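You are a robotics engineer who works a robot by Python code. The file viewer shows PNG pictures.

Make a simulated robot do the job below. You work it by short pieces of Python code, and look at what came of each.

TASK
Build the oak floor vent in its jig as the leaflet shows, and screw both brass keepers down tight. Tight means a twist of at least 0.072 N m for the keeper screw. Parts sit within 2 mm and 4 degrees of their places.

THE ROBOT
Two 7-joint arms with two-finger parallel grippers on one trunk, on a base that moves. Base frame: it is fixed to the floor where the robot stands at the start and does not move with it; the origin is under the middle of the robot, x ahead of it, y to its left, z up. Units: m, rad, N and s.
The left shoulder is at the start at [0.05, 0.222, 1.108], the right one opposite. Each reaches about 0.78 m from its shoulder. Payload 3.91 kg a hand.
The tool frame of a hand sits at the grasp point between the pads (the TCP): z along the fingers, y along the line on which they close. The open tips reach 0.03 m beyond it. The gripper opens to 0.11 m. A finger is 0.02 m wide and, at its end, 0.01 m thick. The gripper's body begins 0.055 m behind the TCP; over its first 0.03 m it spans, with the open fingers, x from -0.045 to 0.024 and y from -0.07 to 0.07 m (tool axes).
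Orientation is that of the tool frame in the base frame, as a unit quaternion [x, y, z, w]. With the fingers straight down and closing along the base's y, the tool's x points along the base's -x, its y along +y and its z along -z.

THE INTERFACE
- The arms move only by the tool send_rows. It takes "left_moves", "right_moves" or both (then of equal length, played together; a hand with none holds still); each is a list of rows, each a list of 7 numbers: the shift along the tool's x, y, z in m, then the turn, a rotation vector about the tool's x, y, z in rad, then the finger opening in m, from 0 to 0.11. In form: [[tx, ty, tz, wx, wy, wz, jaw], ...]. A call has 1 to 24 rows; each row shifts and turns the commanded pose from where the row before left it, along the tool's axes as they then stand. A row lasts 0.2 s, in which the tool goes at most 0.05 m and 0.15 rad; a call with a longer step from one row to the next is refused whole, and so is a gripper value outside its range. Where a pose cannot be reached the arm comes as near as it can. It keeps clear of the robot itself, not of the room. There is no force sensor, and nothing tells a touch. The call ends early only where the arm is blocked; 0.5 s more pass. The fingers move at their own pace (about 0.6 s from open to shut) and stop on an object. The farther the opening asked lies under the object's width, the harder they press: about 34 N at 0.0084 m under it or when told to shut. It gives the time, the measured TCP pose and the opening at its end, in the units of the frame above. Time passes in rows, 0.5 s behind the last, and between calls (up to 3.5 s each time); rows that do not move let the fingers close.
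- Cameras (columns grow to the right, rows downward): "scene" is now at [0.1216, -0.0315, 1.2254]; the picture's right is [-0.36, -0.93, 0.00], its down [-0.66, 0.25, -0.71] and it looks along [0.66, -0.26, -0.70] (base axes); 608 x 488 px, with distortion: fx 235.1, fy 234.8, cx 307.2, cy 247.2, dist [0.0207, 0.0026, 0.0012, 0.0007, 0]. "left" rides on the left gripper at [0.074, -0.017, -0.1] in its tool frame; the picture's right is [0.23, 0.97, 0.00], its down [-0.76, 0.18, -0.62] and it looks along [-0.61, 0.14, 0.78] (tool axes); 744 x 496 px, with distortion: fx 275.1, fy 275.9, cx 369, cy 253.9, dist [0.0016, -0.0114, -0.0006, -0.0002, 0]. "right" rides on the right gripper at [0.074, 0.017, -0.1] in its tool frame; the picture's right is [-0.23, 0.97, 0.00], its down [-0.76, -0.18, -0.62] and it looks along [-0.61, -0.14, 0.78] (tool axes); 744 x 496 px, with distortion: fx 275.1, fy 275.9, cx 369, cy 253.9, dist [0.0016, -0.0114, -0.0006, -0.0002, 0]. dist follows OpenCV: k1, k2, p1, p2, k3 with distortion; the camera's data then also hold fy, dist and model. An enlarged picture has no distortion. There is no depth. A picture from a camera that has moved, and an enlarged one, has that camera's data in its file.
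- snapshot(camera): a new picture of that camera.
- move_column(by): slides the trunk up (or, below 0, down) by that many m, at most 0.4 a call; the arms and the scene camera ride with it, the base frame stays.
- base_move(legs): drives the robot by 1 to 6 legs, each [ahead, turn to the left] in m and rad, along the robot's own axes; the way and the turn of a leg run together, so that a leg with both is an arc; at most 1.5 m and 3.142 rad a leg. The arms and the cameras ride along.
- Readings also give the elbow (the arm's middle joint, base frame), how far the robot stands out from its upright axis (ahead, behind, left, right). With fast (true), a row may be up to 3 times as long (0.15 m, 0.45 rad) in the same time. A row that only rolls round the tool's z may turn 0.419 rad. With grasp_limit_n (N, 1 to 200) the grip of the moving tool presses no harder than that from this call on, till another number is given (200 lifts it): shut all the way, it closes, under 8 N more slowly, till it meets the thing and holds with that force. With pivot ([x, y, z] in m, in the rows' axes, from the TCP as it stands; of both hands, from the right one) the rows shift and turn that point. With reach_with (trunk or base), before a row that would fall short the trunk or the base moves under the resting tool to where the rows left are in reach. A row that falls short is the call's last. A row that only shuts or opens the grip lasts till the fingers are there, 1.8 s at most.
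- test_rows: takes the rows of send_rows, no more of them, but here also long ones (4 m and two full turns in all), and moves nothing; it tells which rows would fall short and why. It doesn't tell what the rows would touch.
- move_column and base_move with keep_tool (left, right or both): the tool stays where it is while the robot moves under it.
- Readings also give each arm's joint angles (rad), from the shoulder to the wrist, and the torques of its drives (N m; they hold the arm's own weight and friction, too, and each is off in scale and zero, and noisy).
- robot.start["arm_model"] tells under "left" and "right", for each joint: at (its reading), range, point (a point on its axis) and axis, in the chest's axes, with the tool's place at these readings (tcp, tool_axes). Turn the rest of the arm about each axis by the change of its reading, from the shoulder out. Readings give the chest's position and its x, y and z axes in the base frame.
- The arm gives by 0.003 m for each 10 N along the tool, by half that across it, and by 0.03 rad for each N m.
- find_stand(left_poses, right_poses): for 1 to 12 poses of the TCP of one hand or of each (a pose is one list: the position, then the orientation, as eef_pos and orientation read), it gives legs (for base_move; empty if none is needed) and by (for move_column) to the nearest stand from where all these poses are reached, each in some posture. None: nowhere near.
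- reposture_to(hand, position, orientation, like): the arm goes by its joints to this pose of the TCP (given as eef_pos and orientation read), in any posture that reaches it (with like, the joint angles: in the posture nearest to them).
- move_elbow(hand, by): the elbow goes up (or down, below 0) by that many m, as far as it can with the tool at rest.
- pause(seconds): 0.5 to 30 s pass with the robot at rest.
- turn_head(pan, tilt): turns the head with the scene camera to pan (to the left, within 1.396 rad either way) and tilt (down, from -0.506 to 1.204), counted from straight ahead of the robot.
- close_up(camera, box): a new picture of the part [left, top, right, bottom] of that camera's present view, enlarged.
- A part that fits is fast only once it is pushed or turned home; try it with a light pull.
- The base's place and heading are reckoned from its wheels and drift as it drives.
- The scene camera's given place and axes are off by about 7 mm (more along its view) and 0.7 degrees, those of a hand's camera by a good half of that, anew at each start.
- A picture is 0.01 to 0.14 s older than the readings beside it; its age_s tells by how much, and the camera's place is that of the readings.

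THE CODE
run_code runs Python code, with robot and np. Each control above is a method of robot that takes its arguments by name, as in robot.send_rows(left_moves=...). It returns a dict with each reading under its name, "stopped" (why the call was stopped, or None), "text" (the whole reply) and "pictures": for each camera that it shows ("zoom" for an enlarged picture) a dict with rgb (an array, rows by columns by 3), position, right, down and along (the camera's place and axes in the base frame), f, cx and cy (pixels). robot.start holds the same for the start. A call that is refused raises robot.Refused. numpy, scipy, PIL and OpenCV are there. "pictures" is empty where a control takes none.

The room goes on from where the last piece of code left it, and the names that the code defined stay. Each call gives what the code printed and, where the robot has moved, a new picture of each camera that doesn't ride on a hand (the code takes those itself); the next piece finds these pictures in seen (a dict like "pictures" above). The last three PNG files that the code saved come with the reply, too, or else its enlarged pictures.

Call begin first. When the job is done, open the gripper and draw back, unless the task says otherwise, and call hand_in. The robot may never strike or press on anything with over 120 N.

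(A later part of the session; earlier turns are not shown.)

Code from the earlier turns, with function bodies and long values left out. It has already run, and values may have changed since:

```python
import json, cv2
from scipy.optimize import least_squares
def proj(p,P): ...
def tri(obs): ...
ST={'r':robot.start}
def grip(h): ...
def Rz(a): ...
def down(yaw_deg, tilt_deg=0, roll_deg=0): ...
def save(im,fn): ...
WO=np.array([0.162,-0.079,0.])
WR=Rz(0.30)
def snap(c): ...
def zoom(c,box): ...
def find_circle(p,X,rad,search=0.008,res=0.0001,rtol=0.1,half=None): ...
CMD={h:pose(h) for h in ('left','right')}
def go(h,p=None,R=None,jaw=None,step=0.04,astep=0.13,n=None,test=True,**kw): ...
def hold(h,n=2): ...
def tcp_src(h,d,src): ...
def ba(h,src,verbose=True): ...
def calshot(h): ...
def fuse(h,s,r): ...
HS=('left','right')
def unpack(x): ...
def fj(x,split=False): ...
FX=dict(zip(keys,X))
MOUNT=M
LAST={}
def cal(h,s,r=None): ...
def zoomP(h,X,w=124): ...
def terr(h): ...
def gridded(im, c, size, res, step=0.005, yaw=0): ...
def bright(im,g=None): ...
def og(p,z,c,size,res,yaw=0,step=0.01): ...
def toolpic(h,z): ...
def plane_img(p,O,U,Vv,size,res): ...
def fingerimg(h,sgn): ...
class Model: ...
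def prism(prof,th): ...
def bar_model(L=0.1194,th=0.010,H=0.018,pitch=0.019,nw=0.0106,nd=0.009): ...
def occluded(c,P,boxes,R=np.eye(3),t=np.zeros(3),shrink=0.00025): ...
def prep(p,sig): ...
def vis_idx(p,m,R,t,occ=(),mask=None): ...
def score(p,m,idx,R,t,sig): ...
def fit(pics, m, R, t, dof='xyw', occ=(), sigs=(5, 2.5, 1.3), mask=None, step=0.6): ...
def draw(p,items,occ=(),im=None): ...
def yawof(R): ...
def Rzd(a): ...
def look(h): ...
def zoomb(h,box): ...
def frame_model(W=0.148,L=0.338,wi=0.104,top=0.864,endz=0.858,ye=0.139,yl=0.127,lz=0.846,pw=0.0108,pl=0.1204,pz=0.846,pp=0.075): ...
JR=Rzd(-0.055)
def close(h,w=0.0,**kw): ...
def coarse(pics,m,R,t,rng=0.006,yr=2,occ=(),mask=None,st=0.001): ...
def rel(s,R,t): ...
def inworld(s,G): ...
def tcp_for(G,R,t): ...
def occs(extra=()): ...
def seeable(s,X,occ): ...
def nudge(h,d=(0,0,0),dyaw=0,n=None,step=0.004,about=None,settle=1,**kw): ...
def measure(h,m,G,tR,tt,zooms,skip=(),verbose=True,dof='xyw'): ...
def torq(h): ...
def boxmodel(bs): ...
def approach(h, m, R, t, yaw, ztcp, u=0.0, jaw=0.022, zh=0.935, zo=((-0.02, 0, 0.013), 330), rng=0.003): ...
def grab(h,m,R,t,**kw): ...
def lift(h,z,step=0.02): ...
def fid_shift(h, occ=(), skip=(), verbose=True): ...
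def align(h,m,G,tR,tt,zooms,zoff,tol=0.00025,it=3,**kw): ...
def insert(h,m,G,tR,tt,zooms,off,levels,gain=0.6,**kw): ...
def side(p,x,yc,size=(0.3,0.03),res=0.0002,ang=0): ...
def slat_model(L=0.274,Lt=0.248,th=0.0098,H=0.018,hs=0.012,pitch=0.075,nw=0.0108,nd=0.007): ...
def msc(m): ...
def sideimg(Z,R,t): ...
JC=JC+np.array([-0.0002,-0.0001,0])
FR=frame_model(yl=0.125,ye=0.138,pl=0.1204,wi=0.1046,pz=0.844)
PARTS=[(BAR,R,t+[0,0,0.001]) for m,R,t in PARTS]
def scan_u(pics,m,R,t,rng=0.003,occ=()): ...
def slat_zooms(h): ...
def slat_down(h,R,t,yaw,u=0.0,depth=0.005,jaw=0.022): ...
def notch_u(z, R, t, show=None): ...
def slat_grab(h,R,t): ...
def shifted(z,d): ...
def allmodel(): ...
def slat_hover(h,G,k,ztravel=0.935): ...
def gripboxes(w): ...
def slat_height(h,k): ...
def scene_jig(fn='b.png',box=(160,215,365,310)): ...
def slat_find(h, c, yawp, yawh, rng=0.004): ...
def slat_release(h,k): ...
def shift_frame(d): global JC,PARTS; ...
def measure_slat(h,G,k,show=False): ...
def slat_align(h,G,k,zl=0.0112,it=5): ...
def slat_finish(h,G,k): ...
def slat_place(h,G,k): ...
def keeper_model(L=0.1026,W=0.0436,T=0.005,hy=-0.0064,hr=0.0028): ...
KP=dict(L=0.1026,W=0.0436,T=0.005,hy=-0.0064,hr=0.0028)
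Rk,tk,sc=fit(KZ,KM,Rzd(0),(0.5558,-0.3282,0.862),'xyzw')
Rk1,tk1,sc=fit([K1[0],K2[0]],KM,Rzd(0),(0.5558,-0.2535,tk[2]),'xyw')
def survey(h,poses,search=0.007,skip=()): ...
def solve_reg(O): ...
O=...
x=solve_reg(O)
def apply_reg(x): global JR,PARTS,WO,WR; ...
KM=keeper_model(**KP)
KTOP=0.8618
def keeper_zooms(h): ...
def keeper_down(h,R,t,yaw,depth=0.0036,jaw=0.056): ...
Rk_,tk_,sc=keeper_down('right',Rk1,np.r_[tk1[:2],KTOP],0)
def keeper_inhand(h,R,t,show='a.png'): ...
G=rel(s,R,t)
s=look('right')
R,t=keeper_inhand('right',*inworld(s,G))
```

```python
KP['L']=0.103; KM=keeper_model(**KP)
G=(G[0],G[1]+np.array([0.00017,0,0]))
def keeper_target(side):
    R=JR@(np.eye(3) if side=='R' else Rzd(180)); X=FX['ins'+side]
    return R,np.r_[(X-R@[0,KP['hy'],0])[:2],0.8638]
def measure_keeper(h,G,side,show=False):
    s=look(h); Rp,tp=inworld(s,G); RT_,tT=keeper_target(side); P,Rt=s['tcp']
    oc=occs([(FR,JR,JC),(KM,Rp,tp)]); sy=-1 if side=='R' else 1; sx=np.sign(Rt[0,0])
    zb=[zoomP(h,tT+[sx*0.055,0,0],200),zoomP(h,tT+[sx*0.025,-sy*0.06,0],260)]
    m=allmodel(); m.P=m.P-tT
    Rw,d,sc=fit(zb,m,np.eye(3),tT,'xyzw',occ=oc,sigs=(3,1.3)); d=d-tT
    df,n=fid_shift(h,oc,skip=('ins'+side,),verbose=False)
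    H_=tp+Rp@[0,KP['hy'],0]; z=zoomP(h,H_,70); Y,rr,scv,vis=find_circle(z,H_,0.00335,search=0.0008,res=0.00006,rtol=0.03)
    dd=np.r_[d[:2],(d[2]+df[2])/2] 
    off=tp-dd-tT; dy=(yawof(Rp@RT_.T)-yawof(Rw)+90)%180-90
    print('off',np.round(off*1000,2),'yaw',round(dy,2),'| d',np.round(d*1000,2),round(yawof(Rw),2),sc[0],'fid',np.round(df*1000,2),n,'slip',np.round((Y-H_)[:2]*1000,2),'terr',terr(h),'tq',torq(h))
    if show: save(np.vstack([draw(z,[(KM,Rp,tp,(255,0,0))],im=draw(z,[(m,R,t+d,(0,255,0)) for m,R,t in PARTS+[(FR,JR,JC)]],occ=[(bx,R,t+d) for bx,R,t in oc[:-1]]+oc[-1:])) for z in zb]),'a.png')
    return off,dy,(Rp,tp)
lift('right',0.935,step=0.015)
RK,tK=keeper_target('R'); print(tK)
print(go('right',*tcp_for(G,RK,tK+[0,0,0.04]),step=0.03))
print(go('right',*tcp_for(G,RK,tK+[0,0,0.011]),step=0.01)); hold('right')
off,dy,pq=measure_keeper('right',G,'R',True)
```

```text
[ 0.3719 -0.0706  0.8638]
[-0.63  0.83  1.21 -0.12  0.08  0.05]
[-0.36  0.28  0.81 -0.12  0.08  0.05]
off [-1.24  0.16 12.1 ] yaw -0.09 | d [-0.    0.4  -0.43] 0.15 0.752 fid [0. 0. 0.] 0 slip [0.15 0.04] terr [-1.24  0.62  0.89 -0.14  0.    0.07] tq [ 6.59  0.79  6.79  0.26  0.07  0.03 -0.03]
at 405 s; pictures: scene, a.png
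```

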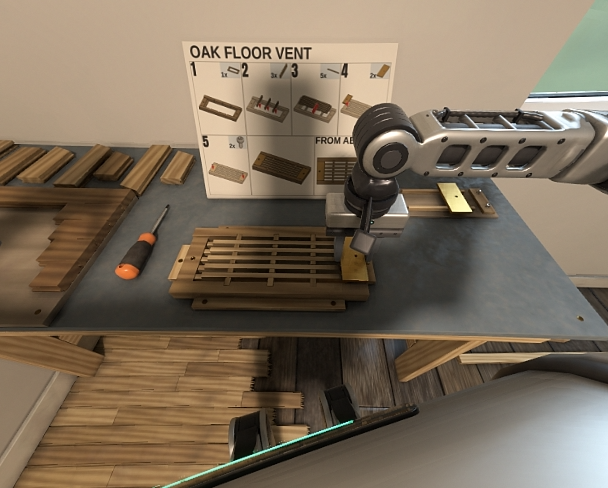

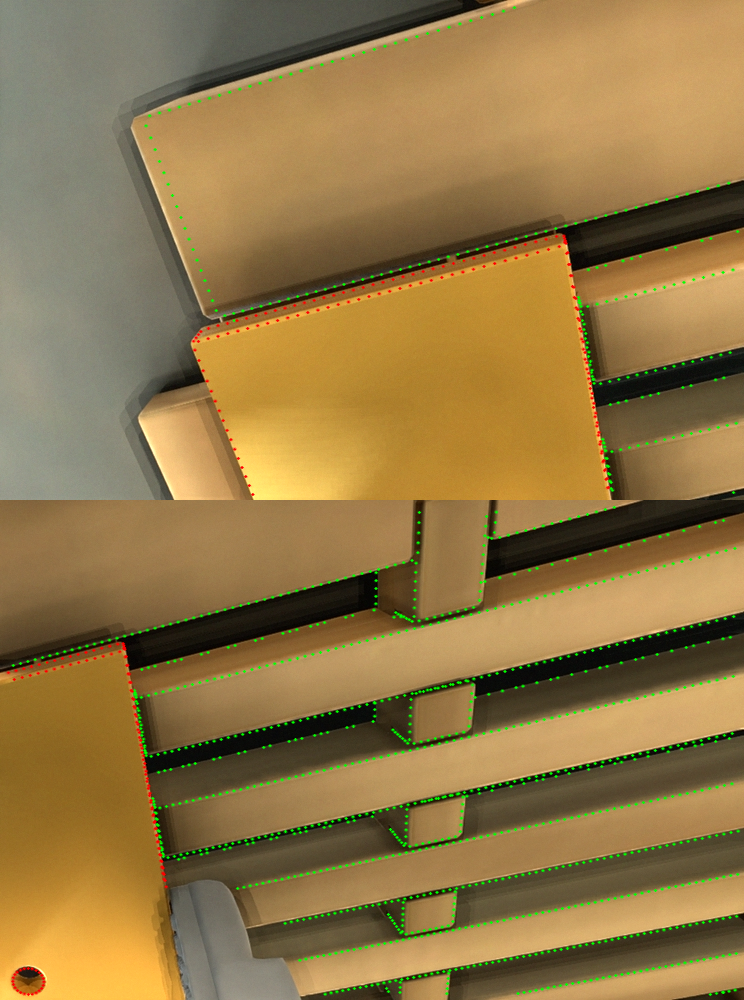

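```python
FR=frame_model(L=0.3388,yl=0.125,ye=0.138,pl=0.1204,wi=0.1046,pz=0.844)
def endmodel(sy,sx):
    L=0.3388
    return Model([[(sx*0.0523,sy*L/2,0.8638),(sx*0.074,sy*L/2,0.8638)]],np.zeros((0,6)),ds=0.0004)
def measure_keeper(h,G,side,show=False):
    s=look(h); Rp,tp=inworld(s,G); RT_,tT=keeper_target(side); P,Rt=s['tcp']
    oc=occs([(FR,JR,JC),(KM,Rp,tp)]); sy=-1 if side=='R' else 1; sx=np.sign(Rt[0,0])
    zb=[zoomP(h,tT+[sx*0.055,0,0],200),zoomP(h,tT+[sx*0.025,-sy*0.06,0],260)]
    m=allmodel(); m.P=m.P-tT
    Rw,d,sc=fit(zb,m,np.eye(3),tT,'xyzw',occ=oc,sigs=(3,1.3)); d=d-tT
    em=endmodel(sy,sx); ys=np.arange(-0.002,0.002,0.00005); i=np.arange(len(em.P))
    ss=[score(zb[0],em,i,JR,JC+[d[0],y,d[2]],1.3) for y in ys]; dy_all=d[1]; d[1]=ys[np.argmax(ss)]
    H_=tp+Rp@[0,KP['hy'],0]; z=zoomP(h,H_,70); Y,rr,scv,vis=find_circle(z,H_,0.00335,search=0.0008,res=0.00006,rtol=0.03)
    off=tp-d-tT; dy=(yawof(Rp@RT_.T)-yawof(Rw)+90)%180-90
    print('off',np.round(off*1000,2),'yaw',round(dy,2),'| d',np.round(d*1000,2),round(dy_all*1000,2),round(yawof(Rw),2),sc[0],round(max(ss)/len(i),2),'slip',np.round((Y-H_)[:2]*1000,2),'terr',terr(h),'tq',torq(h))
    if show: save(np.vstack([draw(z,[(KM,Rp,tp,(255,0,0))],im=draw(z,[(m,R,t+d,(0,255,0)) for m,R,t in PARTS+[(FR,JR,JC)]],occ=[(bx,R,t+d) for bx,R,t in oc[:-1]]+oc[-1:])) for z in zb]),'a.png')
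    return off,dy,(Rp,tp)
def keeper_align(h,G,side,zl=0.0076,it=6):
    for i in range(it):
        off,dy,pq=measure_keeper(h,G,side,True)
        if np.abs(off[:2]).max()<0.0003 and abs(off[2]-zl)<0.001 and abs(dy)<0.3: break
        g=0.9 if i==0 else 0.65
        if i<it-1: nudge(h,(-g*off[0],-g*off[1],(zl-off[2]) if abs(zl-off[2])>0.0007 else 0),dyaw=-dy*0.5 if abs(dy)>0.2 else 0,about=pq[1],step=0.003)
    return off,dy,pq
off,dy,pq=keeper_align('right',G,'R')
```

```text
off [-0.98  1.56 12.03] yaw 0.01 | d [-0.26 -1.   -0.14] 0.59 0.06 0.742 0.84 slip [0.15 0.04] terr [-1.24  0.62  0.89 -0.14  0.    0.07] tq [ 6.59  0.79  6.79  0.26  0.07  0.03 -0.03]
off [0.1  0.54 7.78] yaw -0.1 | d [-0.83 -0.75 -0.39] 0.3 0.22 0.717 0.85 slip [0.15 0.04] terr [-1.6   1.26  0.82 -0.15  0.03  0.11] tq [ 6.4   0.91  6.67  0.47  0.05 -0.02  0.01]
off [-0.11  0.65  8.37] yaw -0.12 | d [-0.59 -0.9  -0.94] 0.4 0.23 0.737 0.85 slip [0.15 0.04] terr [-1.51  1.57  0.86 -0.15  0.03  0.11] tq [ 6.47  0.6   6.68  0.46  0.05  0.02 -0.05]
off [ 0.57 -0.78  6.43] yaw -0.02 | d [-0.6  -0.7   0.02] 0.08 0.08 0.72 0.84 slip [0.15 0.04] terr [-0.94  0.74  0.65 -0.11 -0.02  0.07] tq [ 6.23  0.76  6.65  0.41  0.05  0.   -0.01]
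off [-0.34 -0.78  6.97] yaw 0.11 | d [-1.48 -0.4  -0.19] 0.65 -0.04 0.723 0.84 slip [0.15 0.04] terr [-2.34  0.54 -0.18 -0.11 -0.    0.08] tq [ 6.18  1.05  6.87  0.29  0.06  0.04 -0.06]
off [-0.81  0.51  8.29] yaw -0.01 | d [-0.23 -1.1  -1.25] -0.27 0.07 0.743 0.85 slip [0.15 0.04] terr [-1.79  0.63  0.07 -0.14 -0.02  0.05] tq [ 6.4   0.52  6.59  0.23  0.04  0.03 -0.06]
at 409 s; pictures: scene, a.png
```

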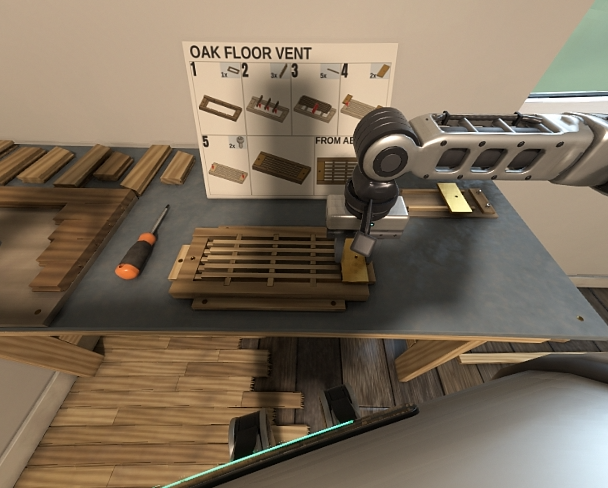

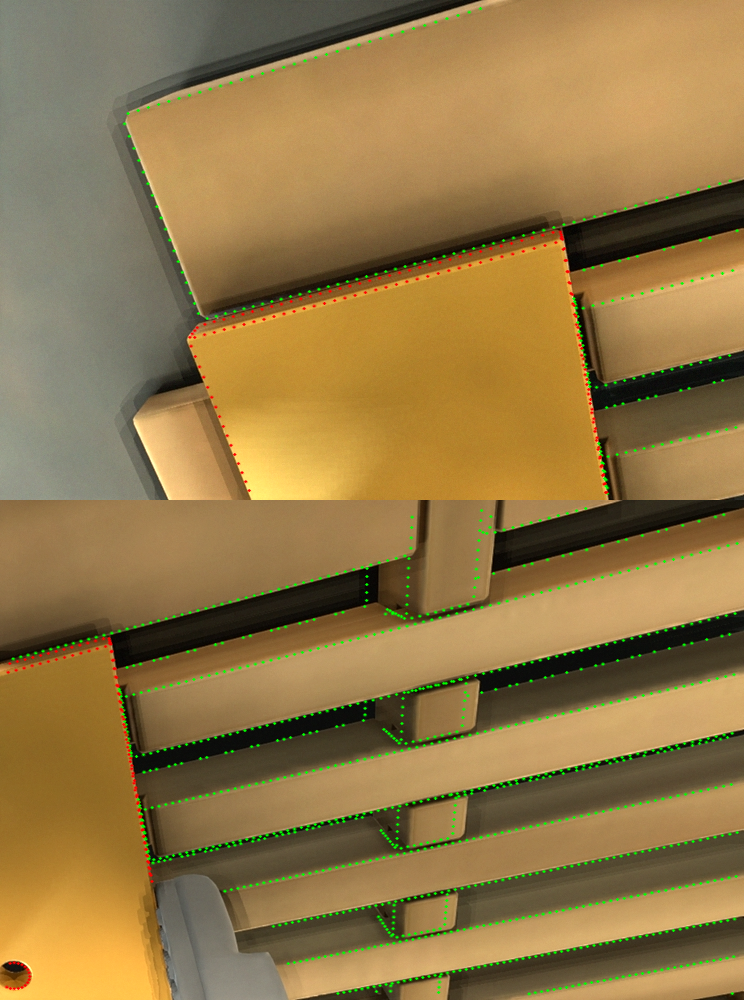

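```python
FR=frame_model(L=0.340,yl=0.125,ye=0.138,pl=0.1204,wi=0.1046,pz=0.844)
def endmodel(sy,sx):
    L=0.340
    return Model([[(sx*0.0523,sy*L/2,0.8635),(sx*0.074,sy*L/2,0.8635)]],np.zeros((0,6)),ds=0.0004)
def renudge(h,d,dyaw=0,about=None,up=0.007):
    d=np.array(d,float)
    nudge(h,d+[0,0,up],dyaw=dyaw,about=about,step=0.004,settle=0); nudge(h,(0,0,-up),step=0.002)
def keeper_align(h,G,side,zl=0.0076,it=6):
    for i in range(it):
        off,dy,pq=measure_keeper(h,G,side,True)
        if i>0 and np.abs(off[:2]).max()<0.0003 and abs(off[2]-zl)<0.001 and abs(dy)<0.3: break
        g=0.8
        if i<it-1: renudge(h,(-g*off[0],-g*off[1],0.7*(zl-off[2])),dyaw=-dy*0.5 if abs(dy)>0.2 else 0,about=pq[1])
    return off,dy,pq
off,dy,pq=keeper_align('right',G,'R')
```

```text
off [-0.7  -0.09  8.11] yaw -0.01 | d [-0.34 -0.5  -1.07] -0.2 0.06 0.727 0.85 slip [0.15 0.04] terr [-1.79  0.63  0.07 -0.14 -0.02  0.05] tq [ 6.4   0.52  6.59  0.23  0.04  0.03 -0.06]
off [ 0.1  -0.2   7.37] yaw -0.02 | d [-0.28 -0.25 -0.77] 0.03 0.08 0.727 0.85 slip [0.15 0.04] terr [-1.48  0.73 -0.02 -0.19  0.01  0.06] tq [ 6.44  0.94  6.7   0.42  0.07 -0.01 -0.04]
at 411 s; pictures: scene, a.png
```

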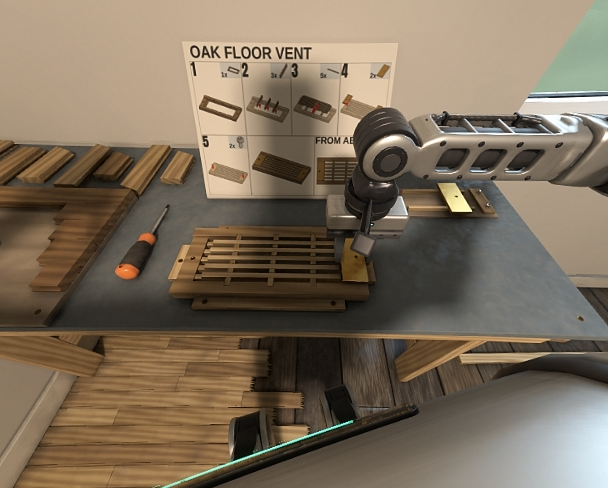

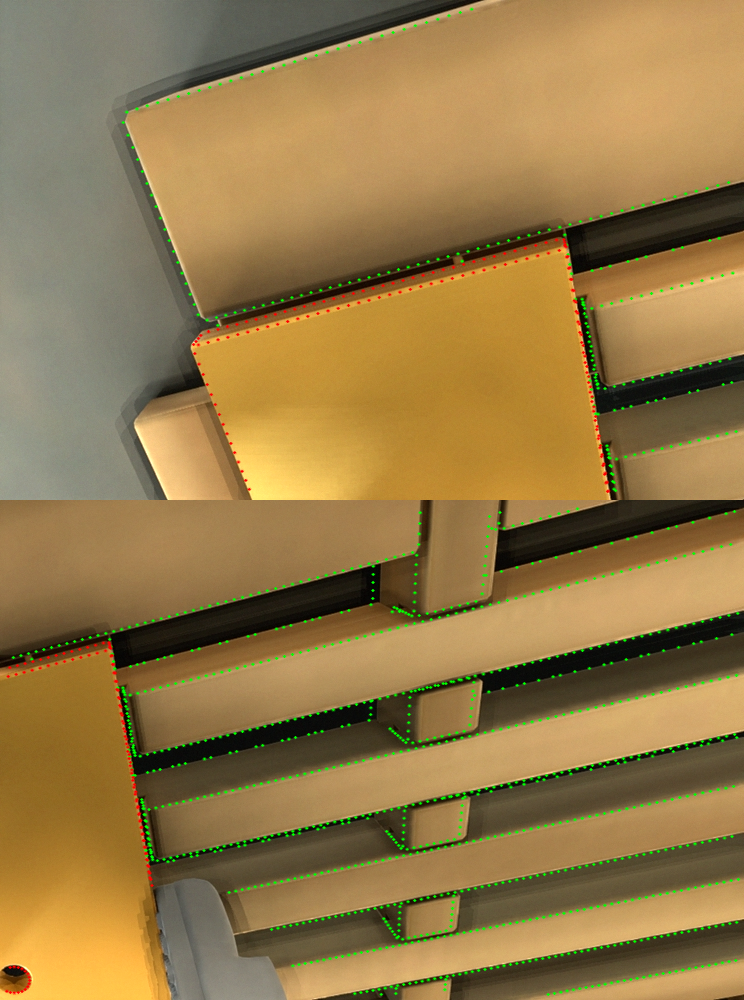

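```python
nudge('right',(0,0.0001,0.0036-off[2]),step=0.0013)
off,dy,pq=measure_keeper('right',G,'R',True)
if off[2]<0.0047 and np.abs(off[:2]).max()<0.0006:
    print(close('right',0.052)); nudge('right',(0,0,0.025),step=0.01)
    print(go('right',(0.435,-0.075,0.935),down(0,5),jaw=0.09)); hold('right'); s=look('right')
    z=zoomP('right',FX['insR']+[0,0,0.005],62); save(bright(z),'b.png')
    z=zoomP('right',FX['insR']+[0,0.01,0.005],330); save(draw(z,[(KM,RK,tK,(255,0,0))]),'c.png')
```

```text
off [ 0.82 -0.24  3.67] yaw 0.11 | d [-0.72  0.25 -0.11] 1.26 0.0 0.73 0.84 slip [0.15 0.04] terr [-1.21  1.01  0.72 -0.03 -0.02  0.11] tq [ 6.07  0.99  6.44  0.49  0.07  0.02 -0.02]
at 412 s; pictures: scene, a.png
```

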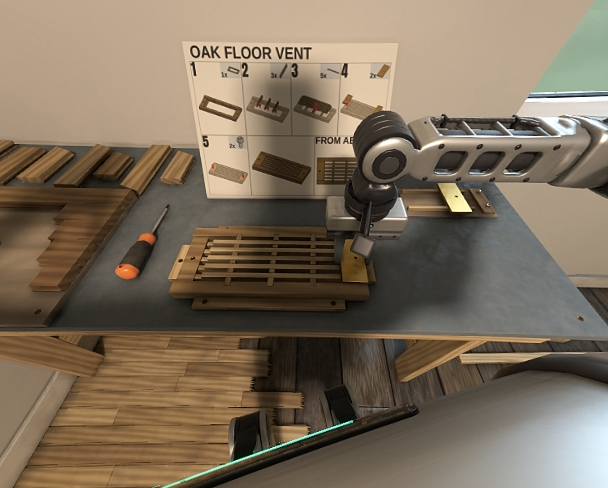

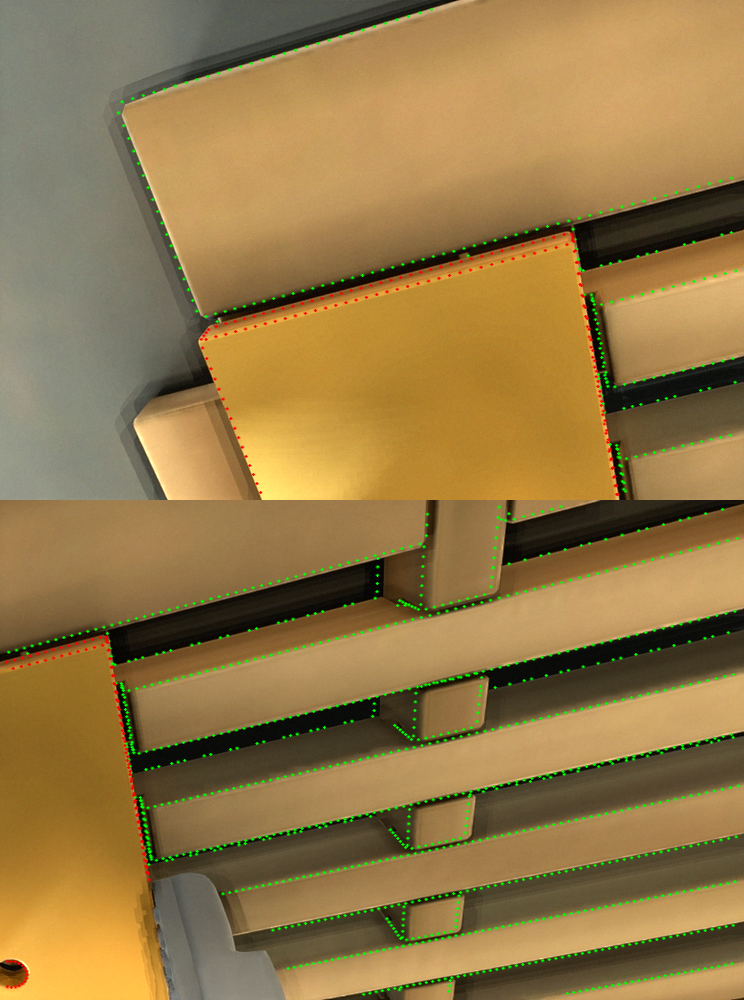

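```python
nudge('right',(-0.0004,0.0002,0))
off,dy,pq=measure_keeper('right',G,'R')
print(close('right',0.052)); nudge('right',(0,0,0.025),step=0.01)
def over_hole(h,X,height=0.07,yaw=0,tilt=15,jaw=None):
    R=down(yaw,tilt); c=R@MOUNT[h][0]; p=np.array([X[0]-c[0],X[1]-c[1],X[2]+height])
    go(h,p,R,jaw=jaw); hold(h); return look(h)
s=over_hole('right',FX['insR'],jaw=0.09); print(s['position'])
z=zoomP('right',FX['insR']+[0,0,0.005],62); save(og(z,0.8638,FX['insR'],(0.016,0.016),0.00003,step=0.002),'b.png')
z=zoomP('right',FX['insR']+[0,0.01,0.005],330); save(draw(z,[(KM,RK,tK,(255,0,0))]),'c.png')
```

```text
off [ 0.35 -0.27  3.56] yaw -0.05 | d [-0.66 -0.55 -0.29] 0.28 0.05 0.704 0.84 slip [0.15 0.04] terr [-1.25 -0.02  0.42 -0.02 -0.09 -0.  ] tq [ 5.44  0.85  5.88  0.9   0.33  0.02 -0.1 ]
0.052
[ 0.3696 -0.0783  1.0416]
at 417 s; pictures: scene, b.png, c.png
```

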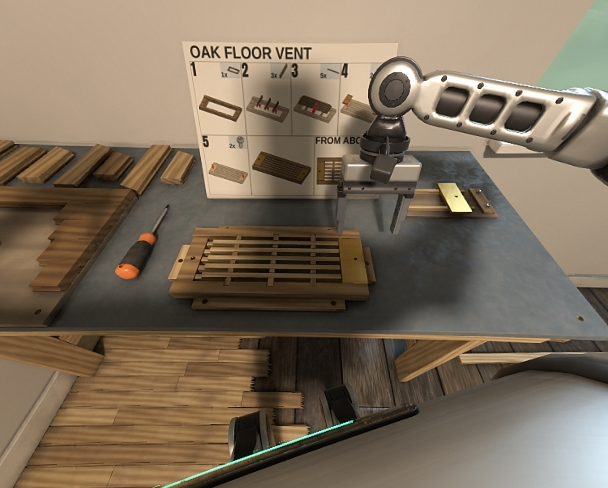

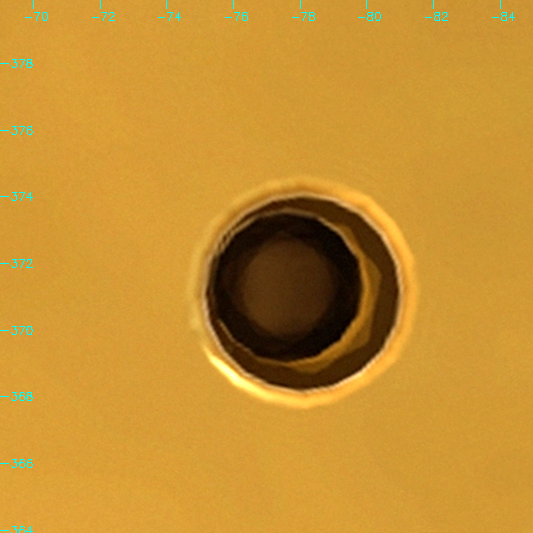

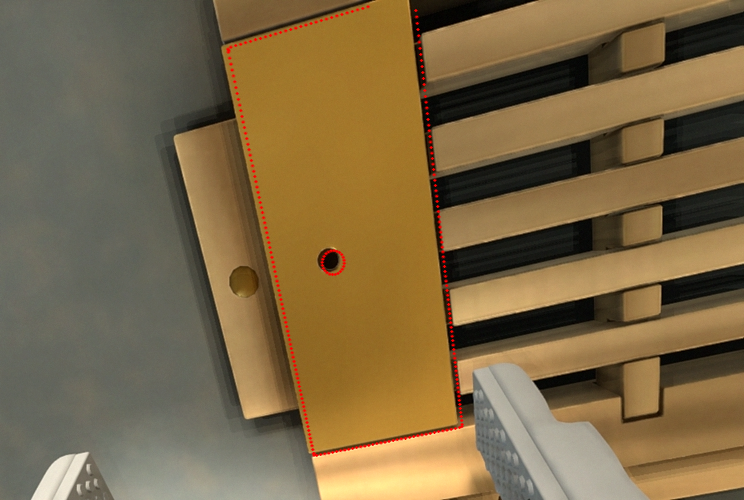

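```python
KR=(KM,RK,tK+[0,-0.0006,0]); PARTS.append(KR)
lift('right',0.96)
Rk_,tk_,sc=keeper_down('right',Rk,np.r_[tk[:2],KTOP],0); assert sc>0.45
print(close('right')); s=look('right')
R,t=keeper_inhand('right',Rk_,tk_,None); G=rel(s,R,t); print(G[1])
nudge('right',(0,0,0.02),step=0.005); s=look('right'); print(grip('right'),terr('right'))
R,t=keeper_inhand('right',*inworld(s,G),'b.png'); print(rel(s,R,t)[1])
```

```text
hover [ 0.5569 -0.3281  0.8618] -0.08 (np.float64(0.736), 400)
down [ 0.5575 -0.3279  0.8618] -0.04 (np.float64(0.695), 371) in tool [-0.71 -0.34 25.51] [-0.13  0.56 -0.89 -0.03 -0.    0.03]
down [ 0.5569 -0.328   0.8618] -0.04 (np.float64(0.754), 374) in tool [-0.08 -0.43 25.55] [-0.1   0.95 -1.56 -0.03 -0.    0.03]
down [ 0.5573 -0.3284  0.8618] -0.09 (np.float64(0.752), 376) in tool [-0.   -0.49 26.37] [ 0.34  1.03 -1.42 -0.05 -0.01 -0.01]
0.0439
edge fit moved [-0.58 -0.19  0.  ] 0.01 (np.float64(0.785), 289) hole vs model [0.26 0.07 0.  ] 3.34
[-0.0003  0.      0.0267]
0.0439 [ 0.17  0.95 -0.63 -0.06  0.03 -0.01]
edge fit moved [ 0.36 -0.08  0.  ] -0.05 (np.float64(0.697), 287) hole vs model [-0.37  0.07 -0.  ] 3.36
[-0.0003  0.      0.0267]
at 426 s; pictures: scene, a.png, b.png
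```

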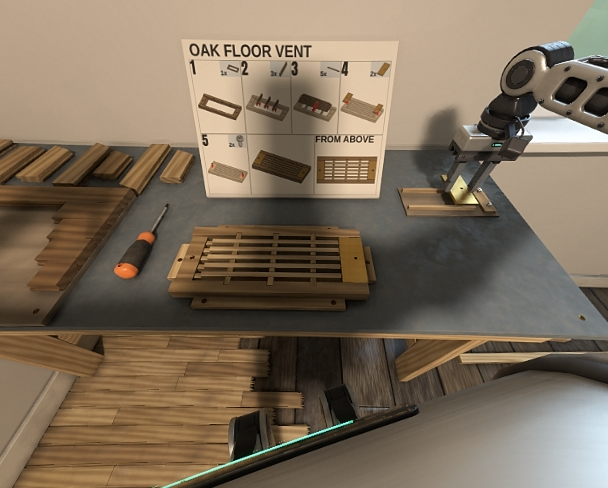

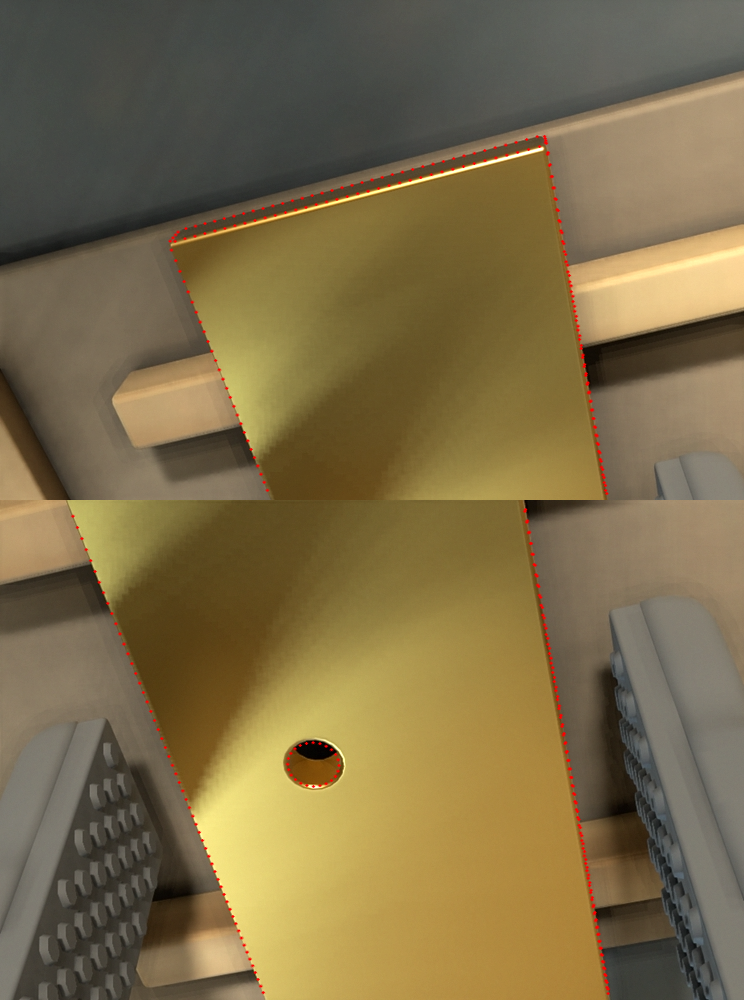

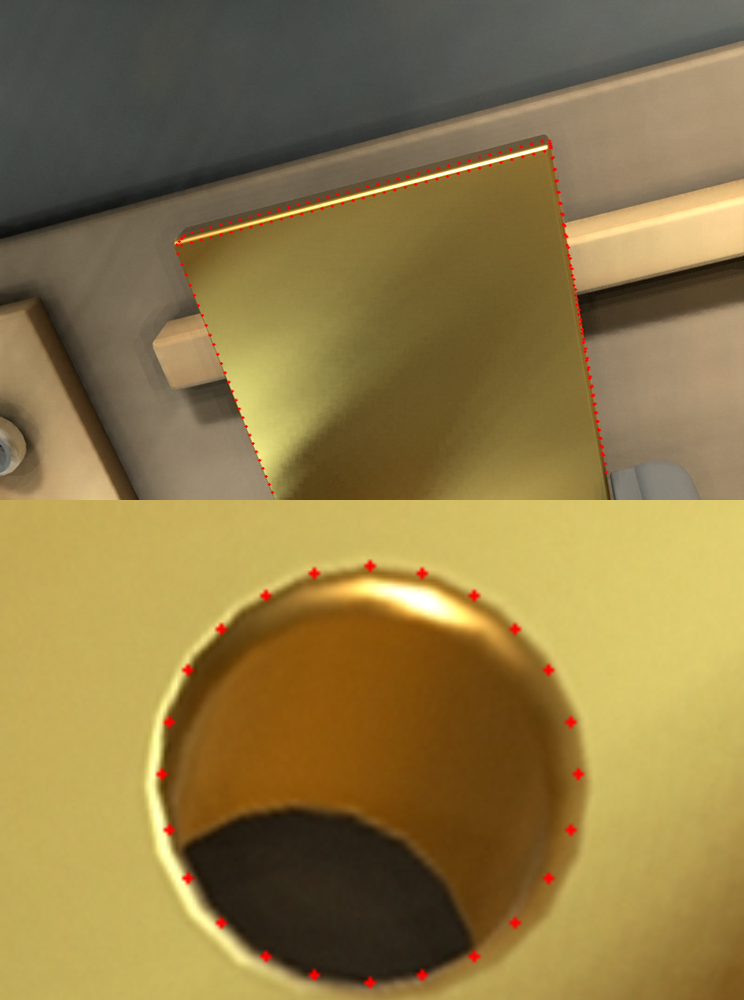

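```python
G=(G[0],G[1]+np.array([0.00017,0,0]))
print(go('left',(0.30,0.50,1.02),down(20)))
lift('right',0.94,step=0.015)
print(go('right',(0.42,-0.15,0.94),down(80),step=0.03,astep=0.11))
print(go('right',(0.39,0.10,0.935),down(160),step=0.03,astep=0.11))
def keeper_target(side):
    R=JR@(np.eye(3) if side=='R' else Rzd(180)); X=FX['ins'+side]
    return R,np.r_[(X-R@[0,KP['hy']-0.00025,0])[:2],0.8638]
RK,tK=keeper_target('L'); print(tK)
print(go('right',*tcp_for(G,RK,tK+[0,0,0.035]),step=0.03))
print(go('right',*tcp_for(G,RK,tK+[0,0,0.0095]),step=0.008)); hold('right'); print(ST['r']['right_joint angles'])
off,dy,pq=keeper_align('right',G,'L')
```

```text
[-0.03 -0.53 -0.3  -0.47  0.33  0.2 ]
[-1.36 -0.21 -0.2   0.32  0.02  0.08]
[-0.3   0.48  0.2   0.23  0.11 -0.09]
[0.3726 0.2241 0.8638]
[-1.08 -1.17 -0.07  0.28  0.16  0.01]
[-0.73  1.45  0.23  0.05  0.12 -0.1 ]
[1.468, -0.143, -1.508, 1.23, 1.45, -1.607, -1.503]
off [-0.27 -0.19  9.71] yaw -0.12 | d [-0.24  1.05 -0.38] 1.04 0.07 0.813 0.7 slip [-0.18 -0.02] terr [-0.46  0.81 -0.17  0.1   0.1  -0.05] tq [ 8.87 -0.21  7.22  0.48  0.04  0.   -0.03]
off [-0.1   0.05  8.58] yaw 0.06 | d [ 0.2   0.25 -0.27] 0.57 -0.17 0.806 0.7 slip [-0.18 -0.02] terr [-0.1   0.1   0.28  0.1   0.03 -0.11] tq [ 8.91 -0.31  7.24  0.61  0.03 -0.01 -0.01]
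at 440 s; pictures: scene, a.png
```

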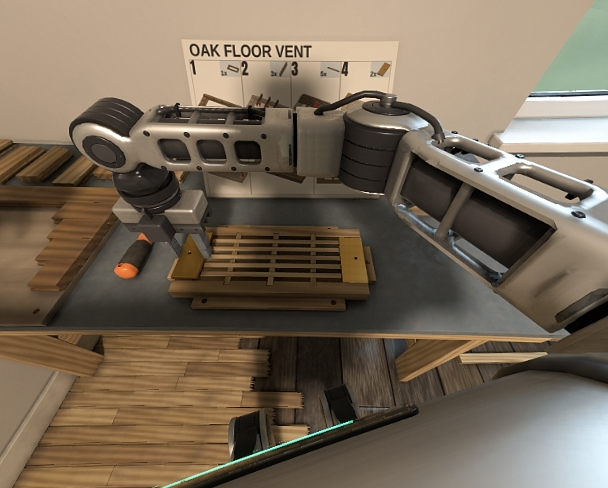

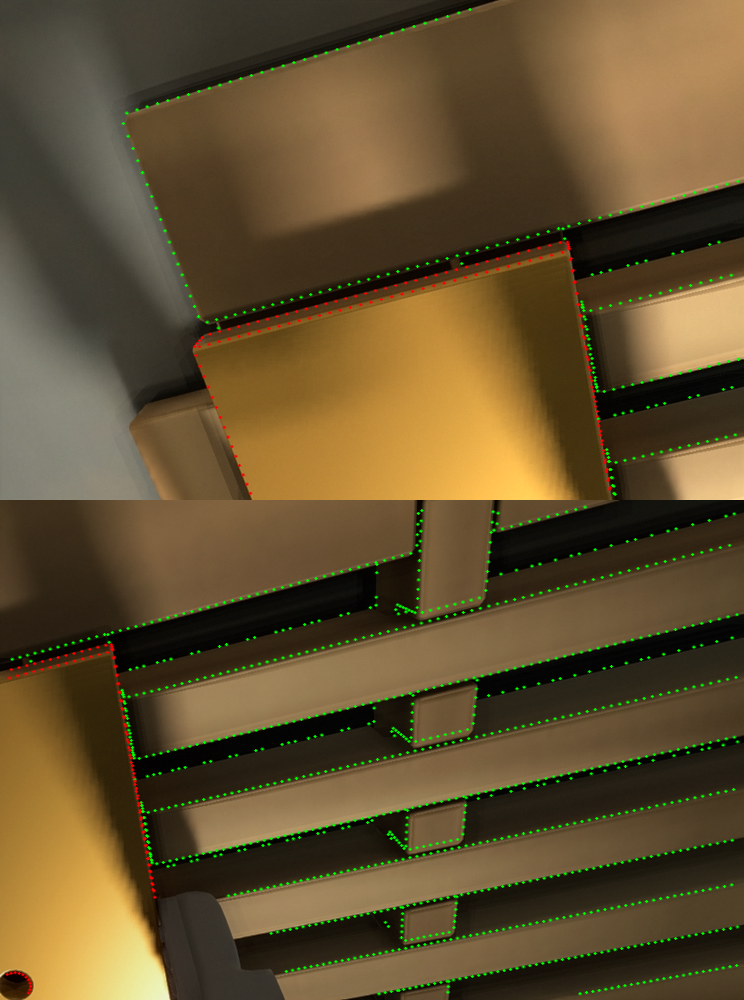

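```python
nudge('right',(0.0001,0,0.0038-off[2]),step=0.0013)
off,dy,pq=measure_keeper('right',G,'L',True)
if off[2]<0.0047 and np.abs(off[:2]).max()<0.0006:
    print(close('right',0.052)); nudge('right',(0,0,0.03),step=0.01)
    s=over_hole('right',FX['insL'],yaw=180,jaw=0.09); print(s['position'])
    z=zoomP('right',FX['insL']+[0,0,0.005],62); save(og(z,0.8638,FX['insL'],(0.016,0.016),0.00003,step=0.002),'b.png')
    z=zoomP('right',FX['insL']+[0,-0.01,0.005],330); save(draw(z,[(KM,RK,tK,(255,0,0))]),'c.png')
```

```text
off [-0.6   0.16  4.49] yaw -0.04 | d [ 0.11 -0.05  0.17] -0.28 -0.11 0.787 0.74 slip [-0.18 -0.02] terr [-0.8  -0.09  1.41  0.11 -0.01 -0.15] tq [ 8.74 -0.7   7.21  0.69  0.09 -0.02 -0.04]
0.0517
[0.3719 0.2308 1.0434]
at 445 s; pictures: scene, a.png, b.png, c.png
```

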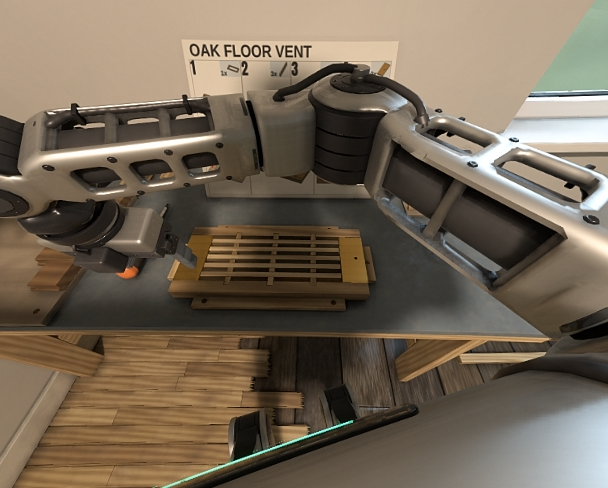

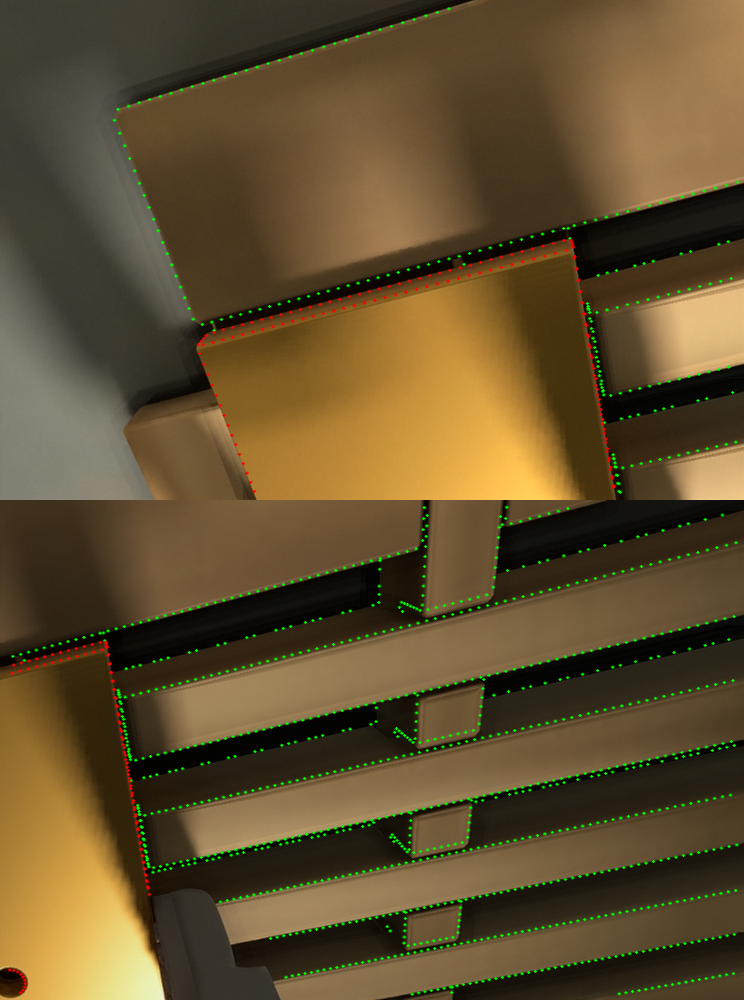

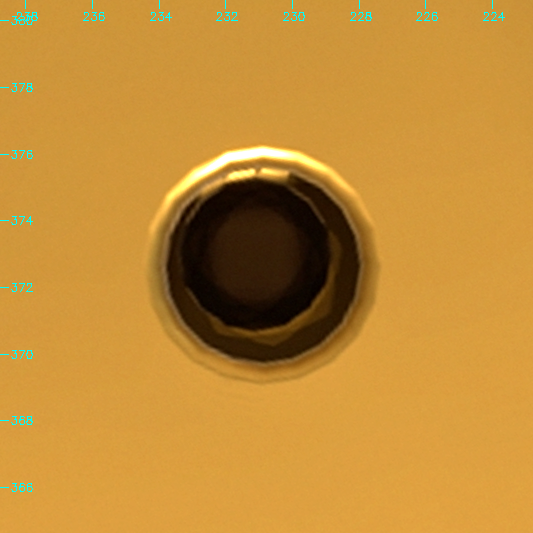

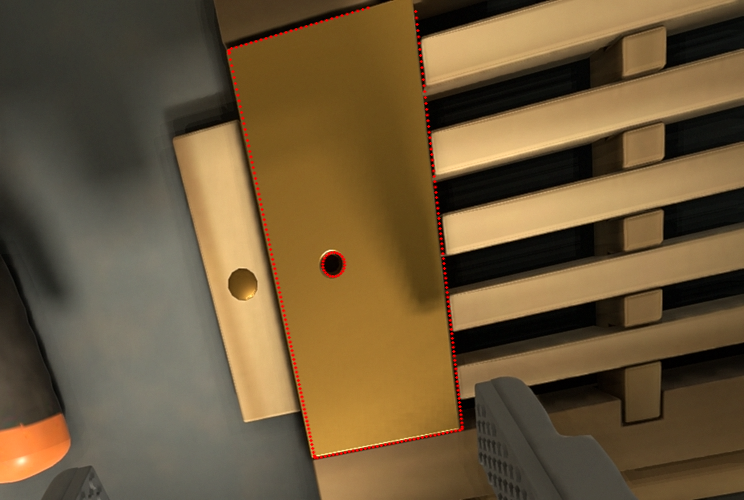

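```python
KL=(KM,RK,tK); PARTS.append(KL)
lift('right',0.96)
print(go('right',(0.40,0.05,0.97),down(100))); print(go('right',(0.45,-0.25,0.96),down(20)))
SC1=np.array([0.5316,-0.398,0.860]); SC2=np.array([0.5813,-0.398,0.860])
s=over_hole('right',SC1,height=0.06,jaw=0.022)
z=zoomP('right',SC1,62); im1=og(z,0.860,SC1,(0.016,0.016),0.00003,step=0.002)
Y,rr,scv,vis=find_circle(z,SC1,0.0038,search=0.002,res=0.00006,rtol=0.08); print(Y,rr)
Y2,rr2,scv,vis2=find_circle(z,SC1+[0,0,-0.001],0.0048,search=0.002,res=0.00006,rtol=0.08); print(Y2,rr2)
print(go('right',(Y[0],Y[1],0.905),down(0))); hold('right'); s=look('right')
z2=zoomP('right',SC1,62); Yb,rr,scv,vis=find_circle(z2,Y,rr,search=0.002,res=0.00006,rtol=0.03); print(Yb,rr)
print(tri([(z,*proj(z,Y)[0]),(z2,*proj(z2,Yb)[0])]))
save(np.hstack([im1,og(z2,0.860,SC1,(0.016,0.016),0.00003,step=0.002)]),'a.png'); SC1=Y
```

```text
[-0.07  0.59 -0.6   0.02  0.26 -0.3 ]
[-2.99 -0.92  0.2   0.07  0.14  0.09]
[ 0.5316 -0.3983  0.86  ] 0.0036019637587094296
[ 0.5316 -0.3983  0.859 ] 0.0045040993532465155
[-2.91 -0.76  0.3   0.03 -0.23 -0.03]
[ 0.5312 -0.3985  0.86  ] 0.003622679147955111
(array([ 0.5315, -0.3984,  0.8594]), [array([-3.1, -0.1]), array([3.1, 0. ])])
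at 455 s; pictures: scene, a.png
```

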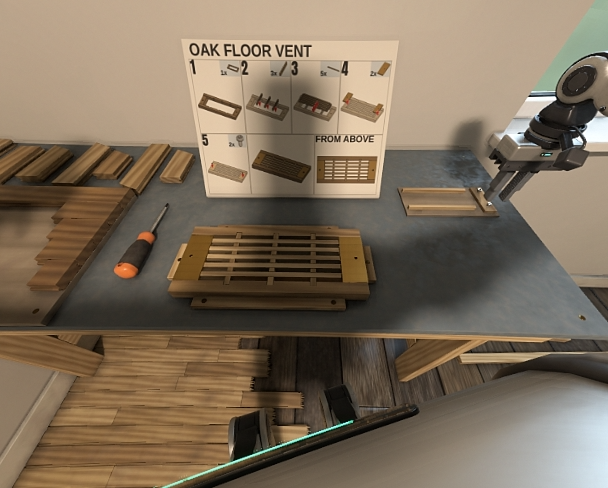

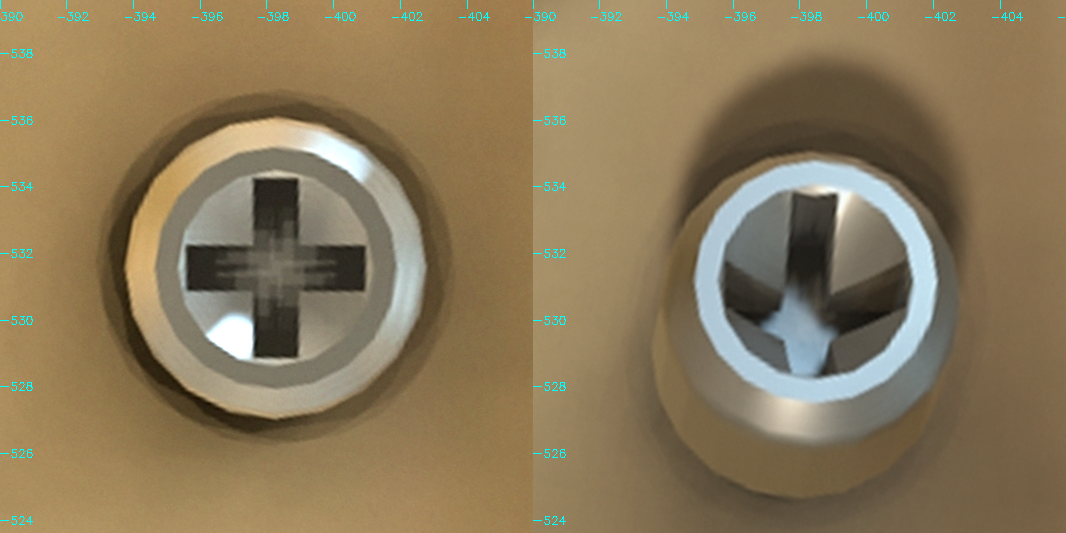

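```python
STOP=0.8598
def head_pos(h,X,search=0.002):
    z=zoomP(h,X,62); Y,rr,scv,vis=find_circle(z,X,0.0036,search=search,res=0.00006,rtol=0.03); return Y,z,scv
def screw_down(h,X,yaw=0,ztip=0.8545):
    zt=ztip+0.03
    go(h,(X[0],X[1],zt+0.015),down(yaw),jaw=0.02); go(h,(X[0],X[1],zt),step=0.003); hold(h,1)
    for i in range(5):
        s=look(h); Y,z,scv=head_pos(h,np.r_[X[:2],STOP]); P,Rt=s['tcp']; g=Rt.T@(Y-P); dz=zt-P[2]
        print('in tool',np.round(g*1000,2),round(scv,2),terr(h))
        if np.abs(g[:2]).max()<0.0003 and abs(dz)<0.0005 or i==4: break
        renudge(h,0.85*(Rt@np.r_[g[:2],0]+[0,0,dz]),up=0.005)
    return Y
Y=screw_down('right',SC1)
print(close('right')); s=look('right'); Y,z,scv=head_pos('right',Y); P,Rt=s['tcp']; GS=Rt.T@(Y-P); print(GS*1000); save(bright(z),'a.png')
nudge('right',(0,0,0.02),step=0.004); s=look('right'); P,Rt=s['tcp']; Y,z,scv=head_pos('right',P+Rt@GS); print(Rt.T@(Y-P)*1000,grip('right'))
save(bright(zoomP('right',Y+[0,0,-0.006],100)),'b.png')
S=snap('scene'); u,v=proj(S,Y)[0]; save(bright(zoom('scene',[u-25,v-20,u+25,v+20])),'c.png')
```

```text
in tool [-1.79 -0.03 24.14] 2.1 [-1.71 -0.34 -0.56  0.3  -0.13 -0.08]
in tool [-0.59 -0.36 25.19] 2.04 [-2.31  0.76  0.01  0.3  -0.09 -0.05]
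in tool [ 0.71 -0.2  24.98] 1.98 [-1.24  0.29  0.22  0.35 -0.12 -0.  ]
in tool [ 0.21  0.02 24.87] 2.01 [-1.09  0.82  0.35  0.35 -0.12 -0.  ]
0.0077
[ 0.0356 -0.3075 24.8668]
[ 0.1358 -0.2162 24.867 ] 0.0077
at 466 s; pictures: scene, a.png, b.png, c.png
```

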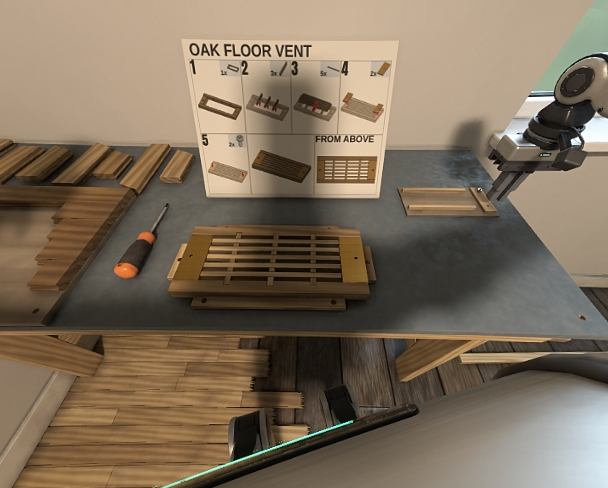

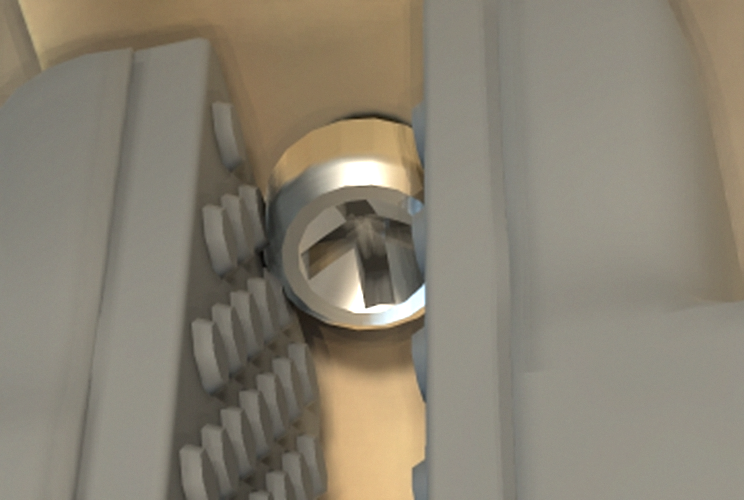

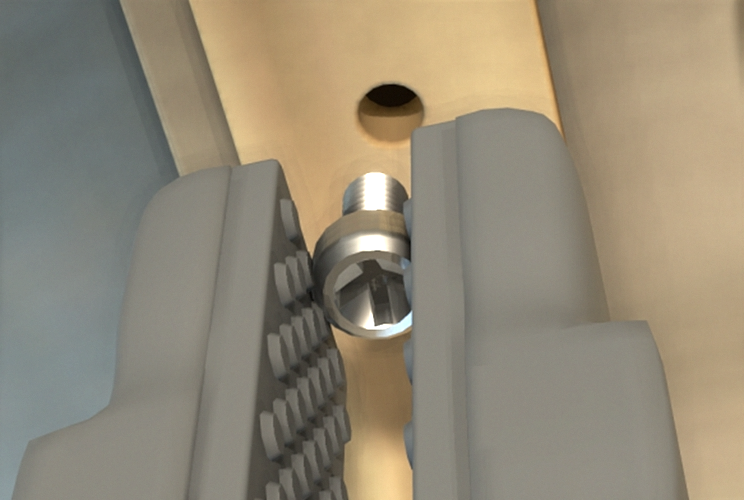

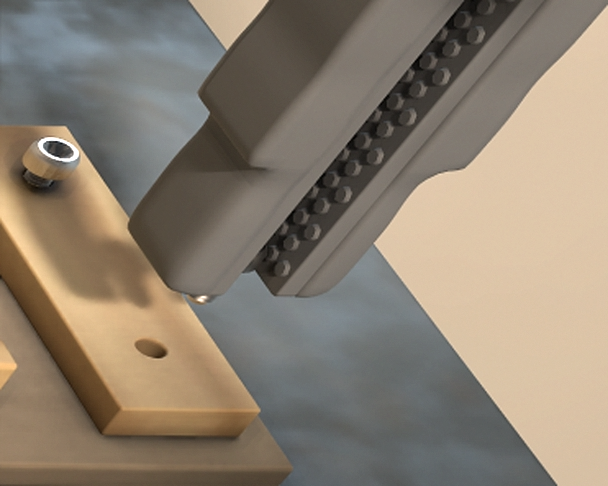

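```python
def circ(C,R,r,n=48):
    th=np.linspace(0,2*np.pi,n,endpoint=False); return C+(np.c_[r*np.cos(th),r*np.sin(th),0*th])@R.T
def dots(im,p,P,col,r=1.0):
    for u,v in proj(p,P): cv2.circle(im,(int(round(u*16)),int(round(v*16))),int(r*16),col,-1,cv2.LINE_AA,4)
    return im
GS=np.array([0.00013,-0.00022,0.02487])
s=LAST['right']; P,Rt=s['tcp']; H_=P+Rt@GS; z=zoomP('right',H_+[0,0,-0.006],62); im=bright(z).copy()
for dz,r_,col in ((0,0.0036,(255,0,0)),(0.004,0.0045,(255,0,0)),(0.0135,0.0025,(0,255,0)),(0.014,0.002,(0,255,255))):
    dots(im,z,circ(H_+Rt@[0,0,dz],Rt,r_),col)
save(im,'a.png')
lift('right',0.94)
print(go('right',(0.372,-0.077,0.93),down(0)))
S=snap('scene'); H_=CMD['right'][0]+CMD['right'][1]@GS; u,v=proj(S,H_)[0]; z=zoom('scene',[u-20,v-14,u+20,v+18]); save(bright(z),'b.png')
```

```text
[-1.21  0.21 -0.1   0.24 -0.08 -0.14]
at 469 s; pictures: scene, a.png, b.png
```

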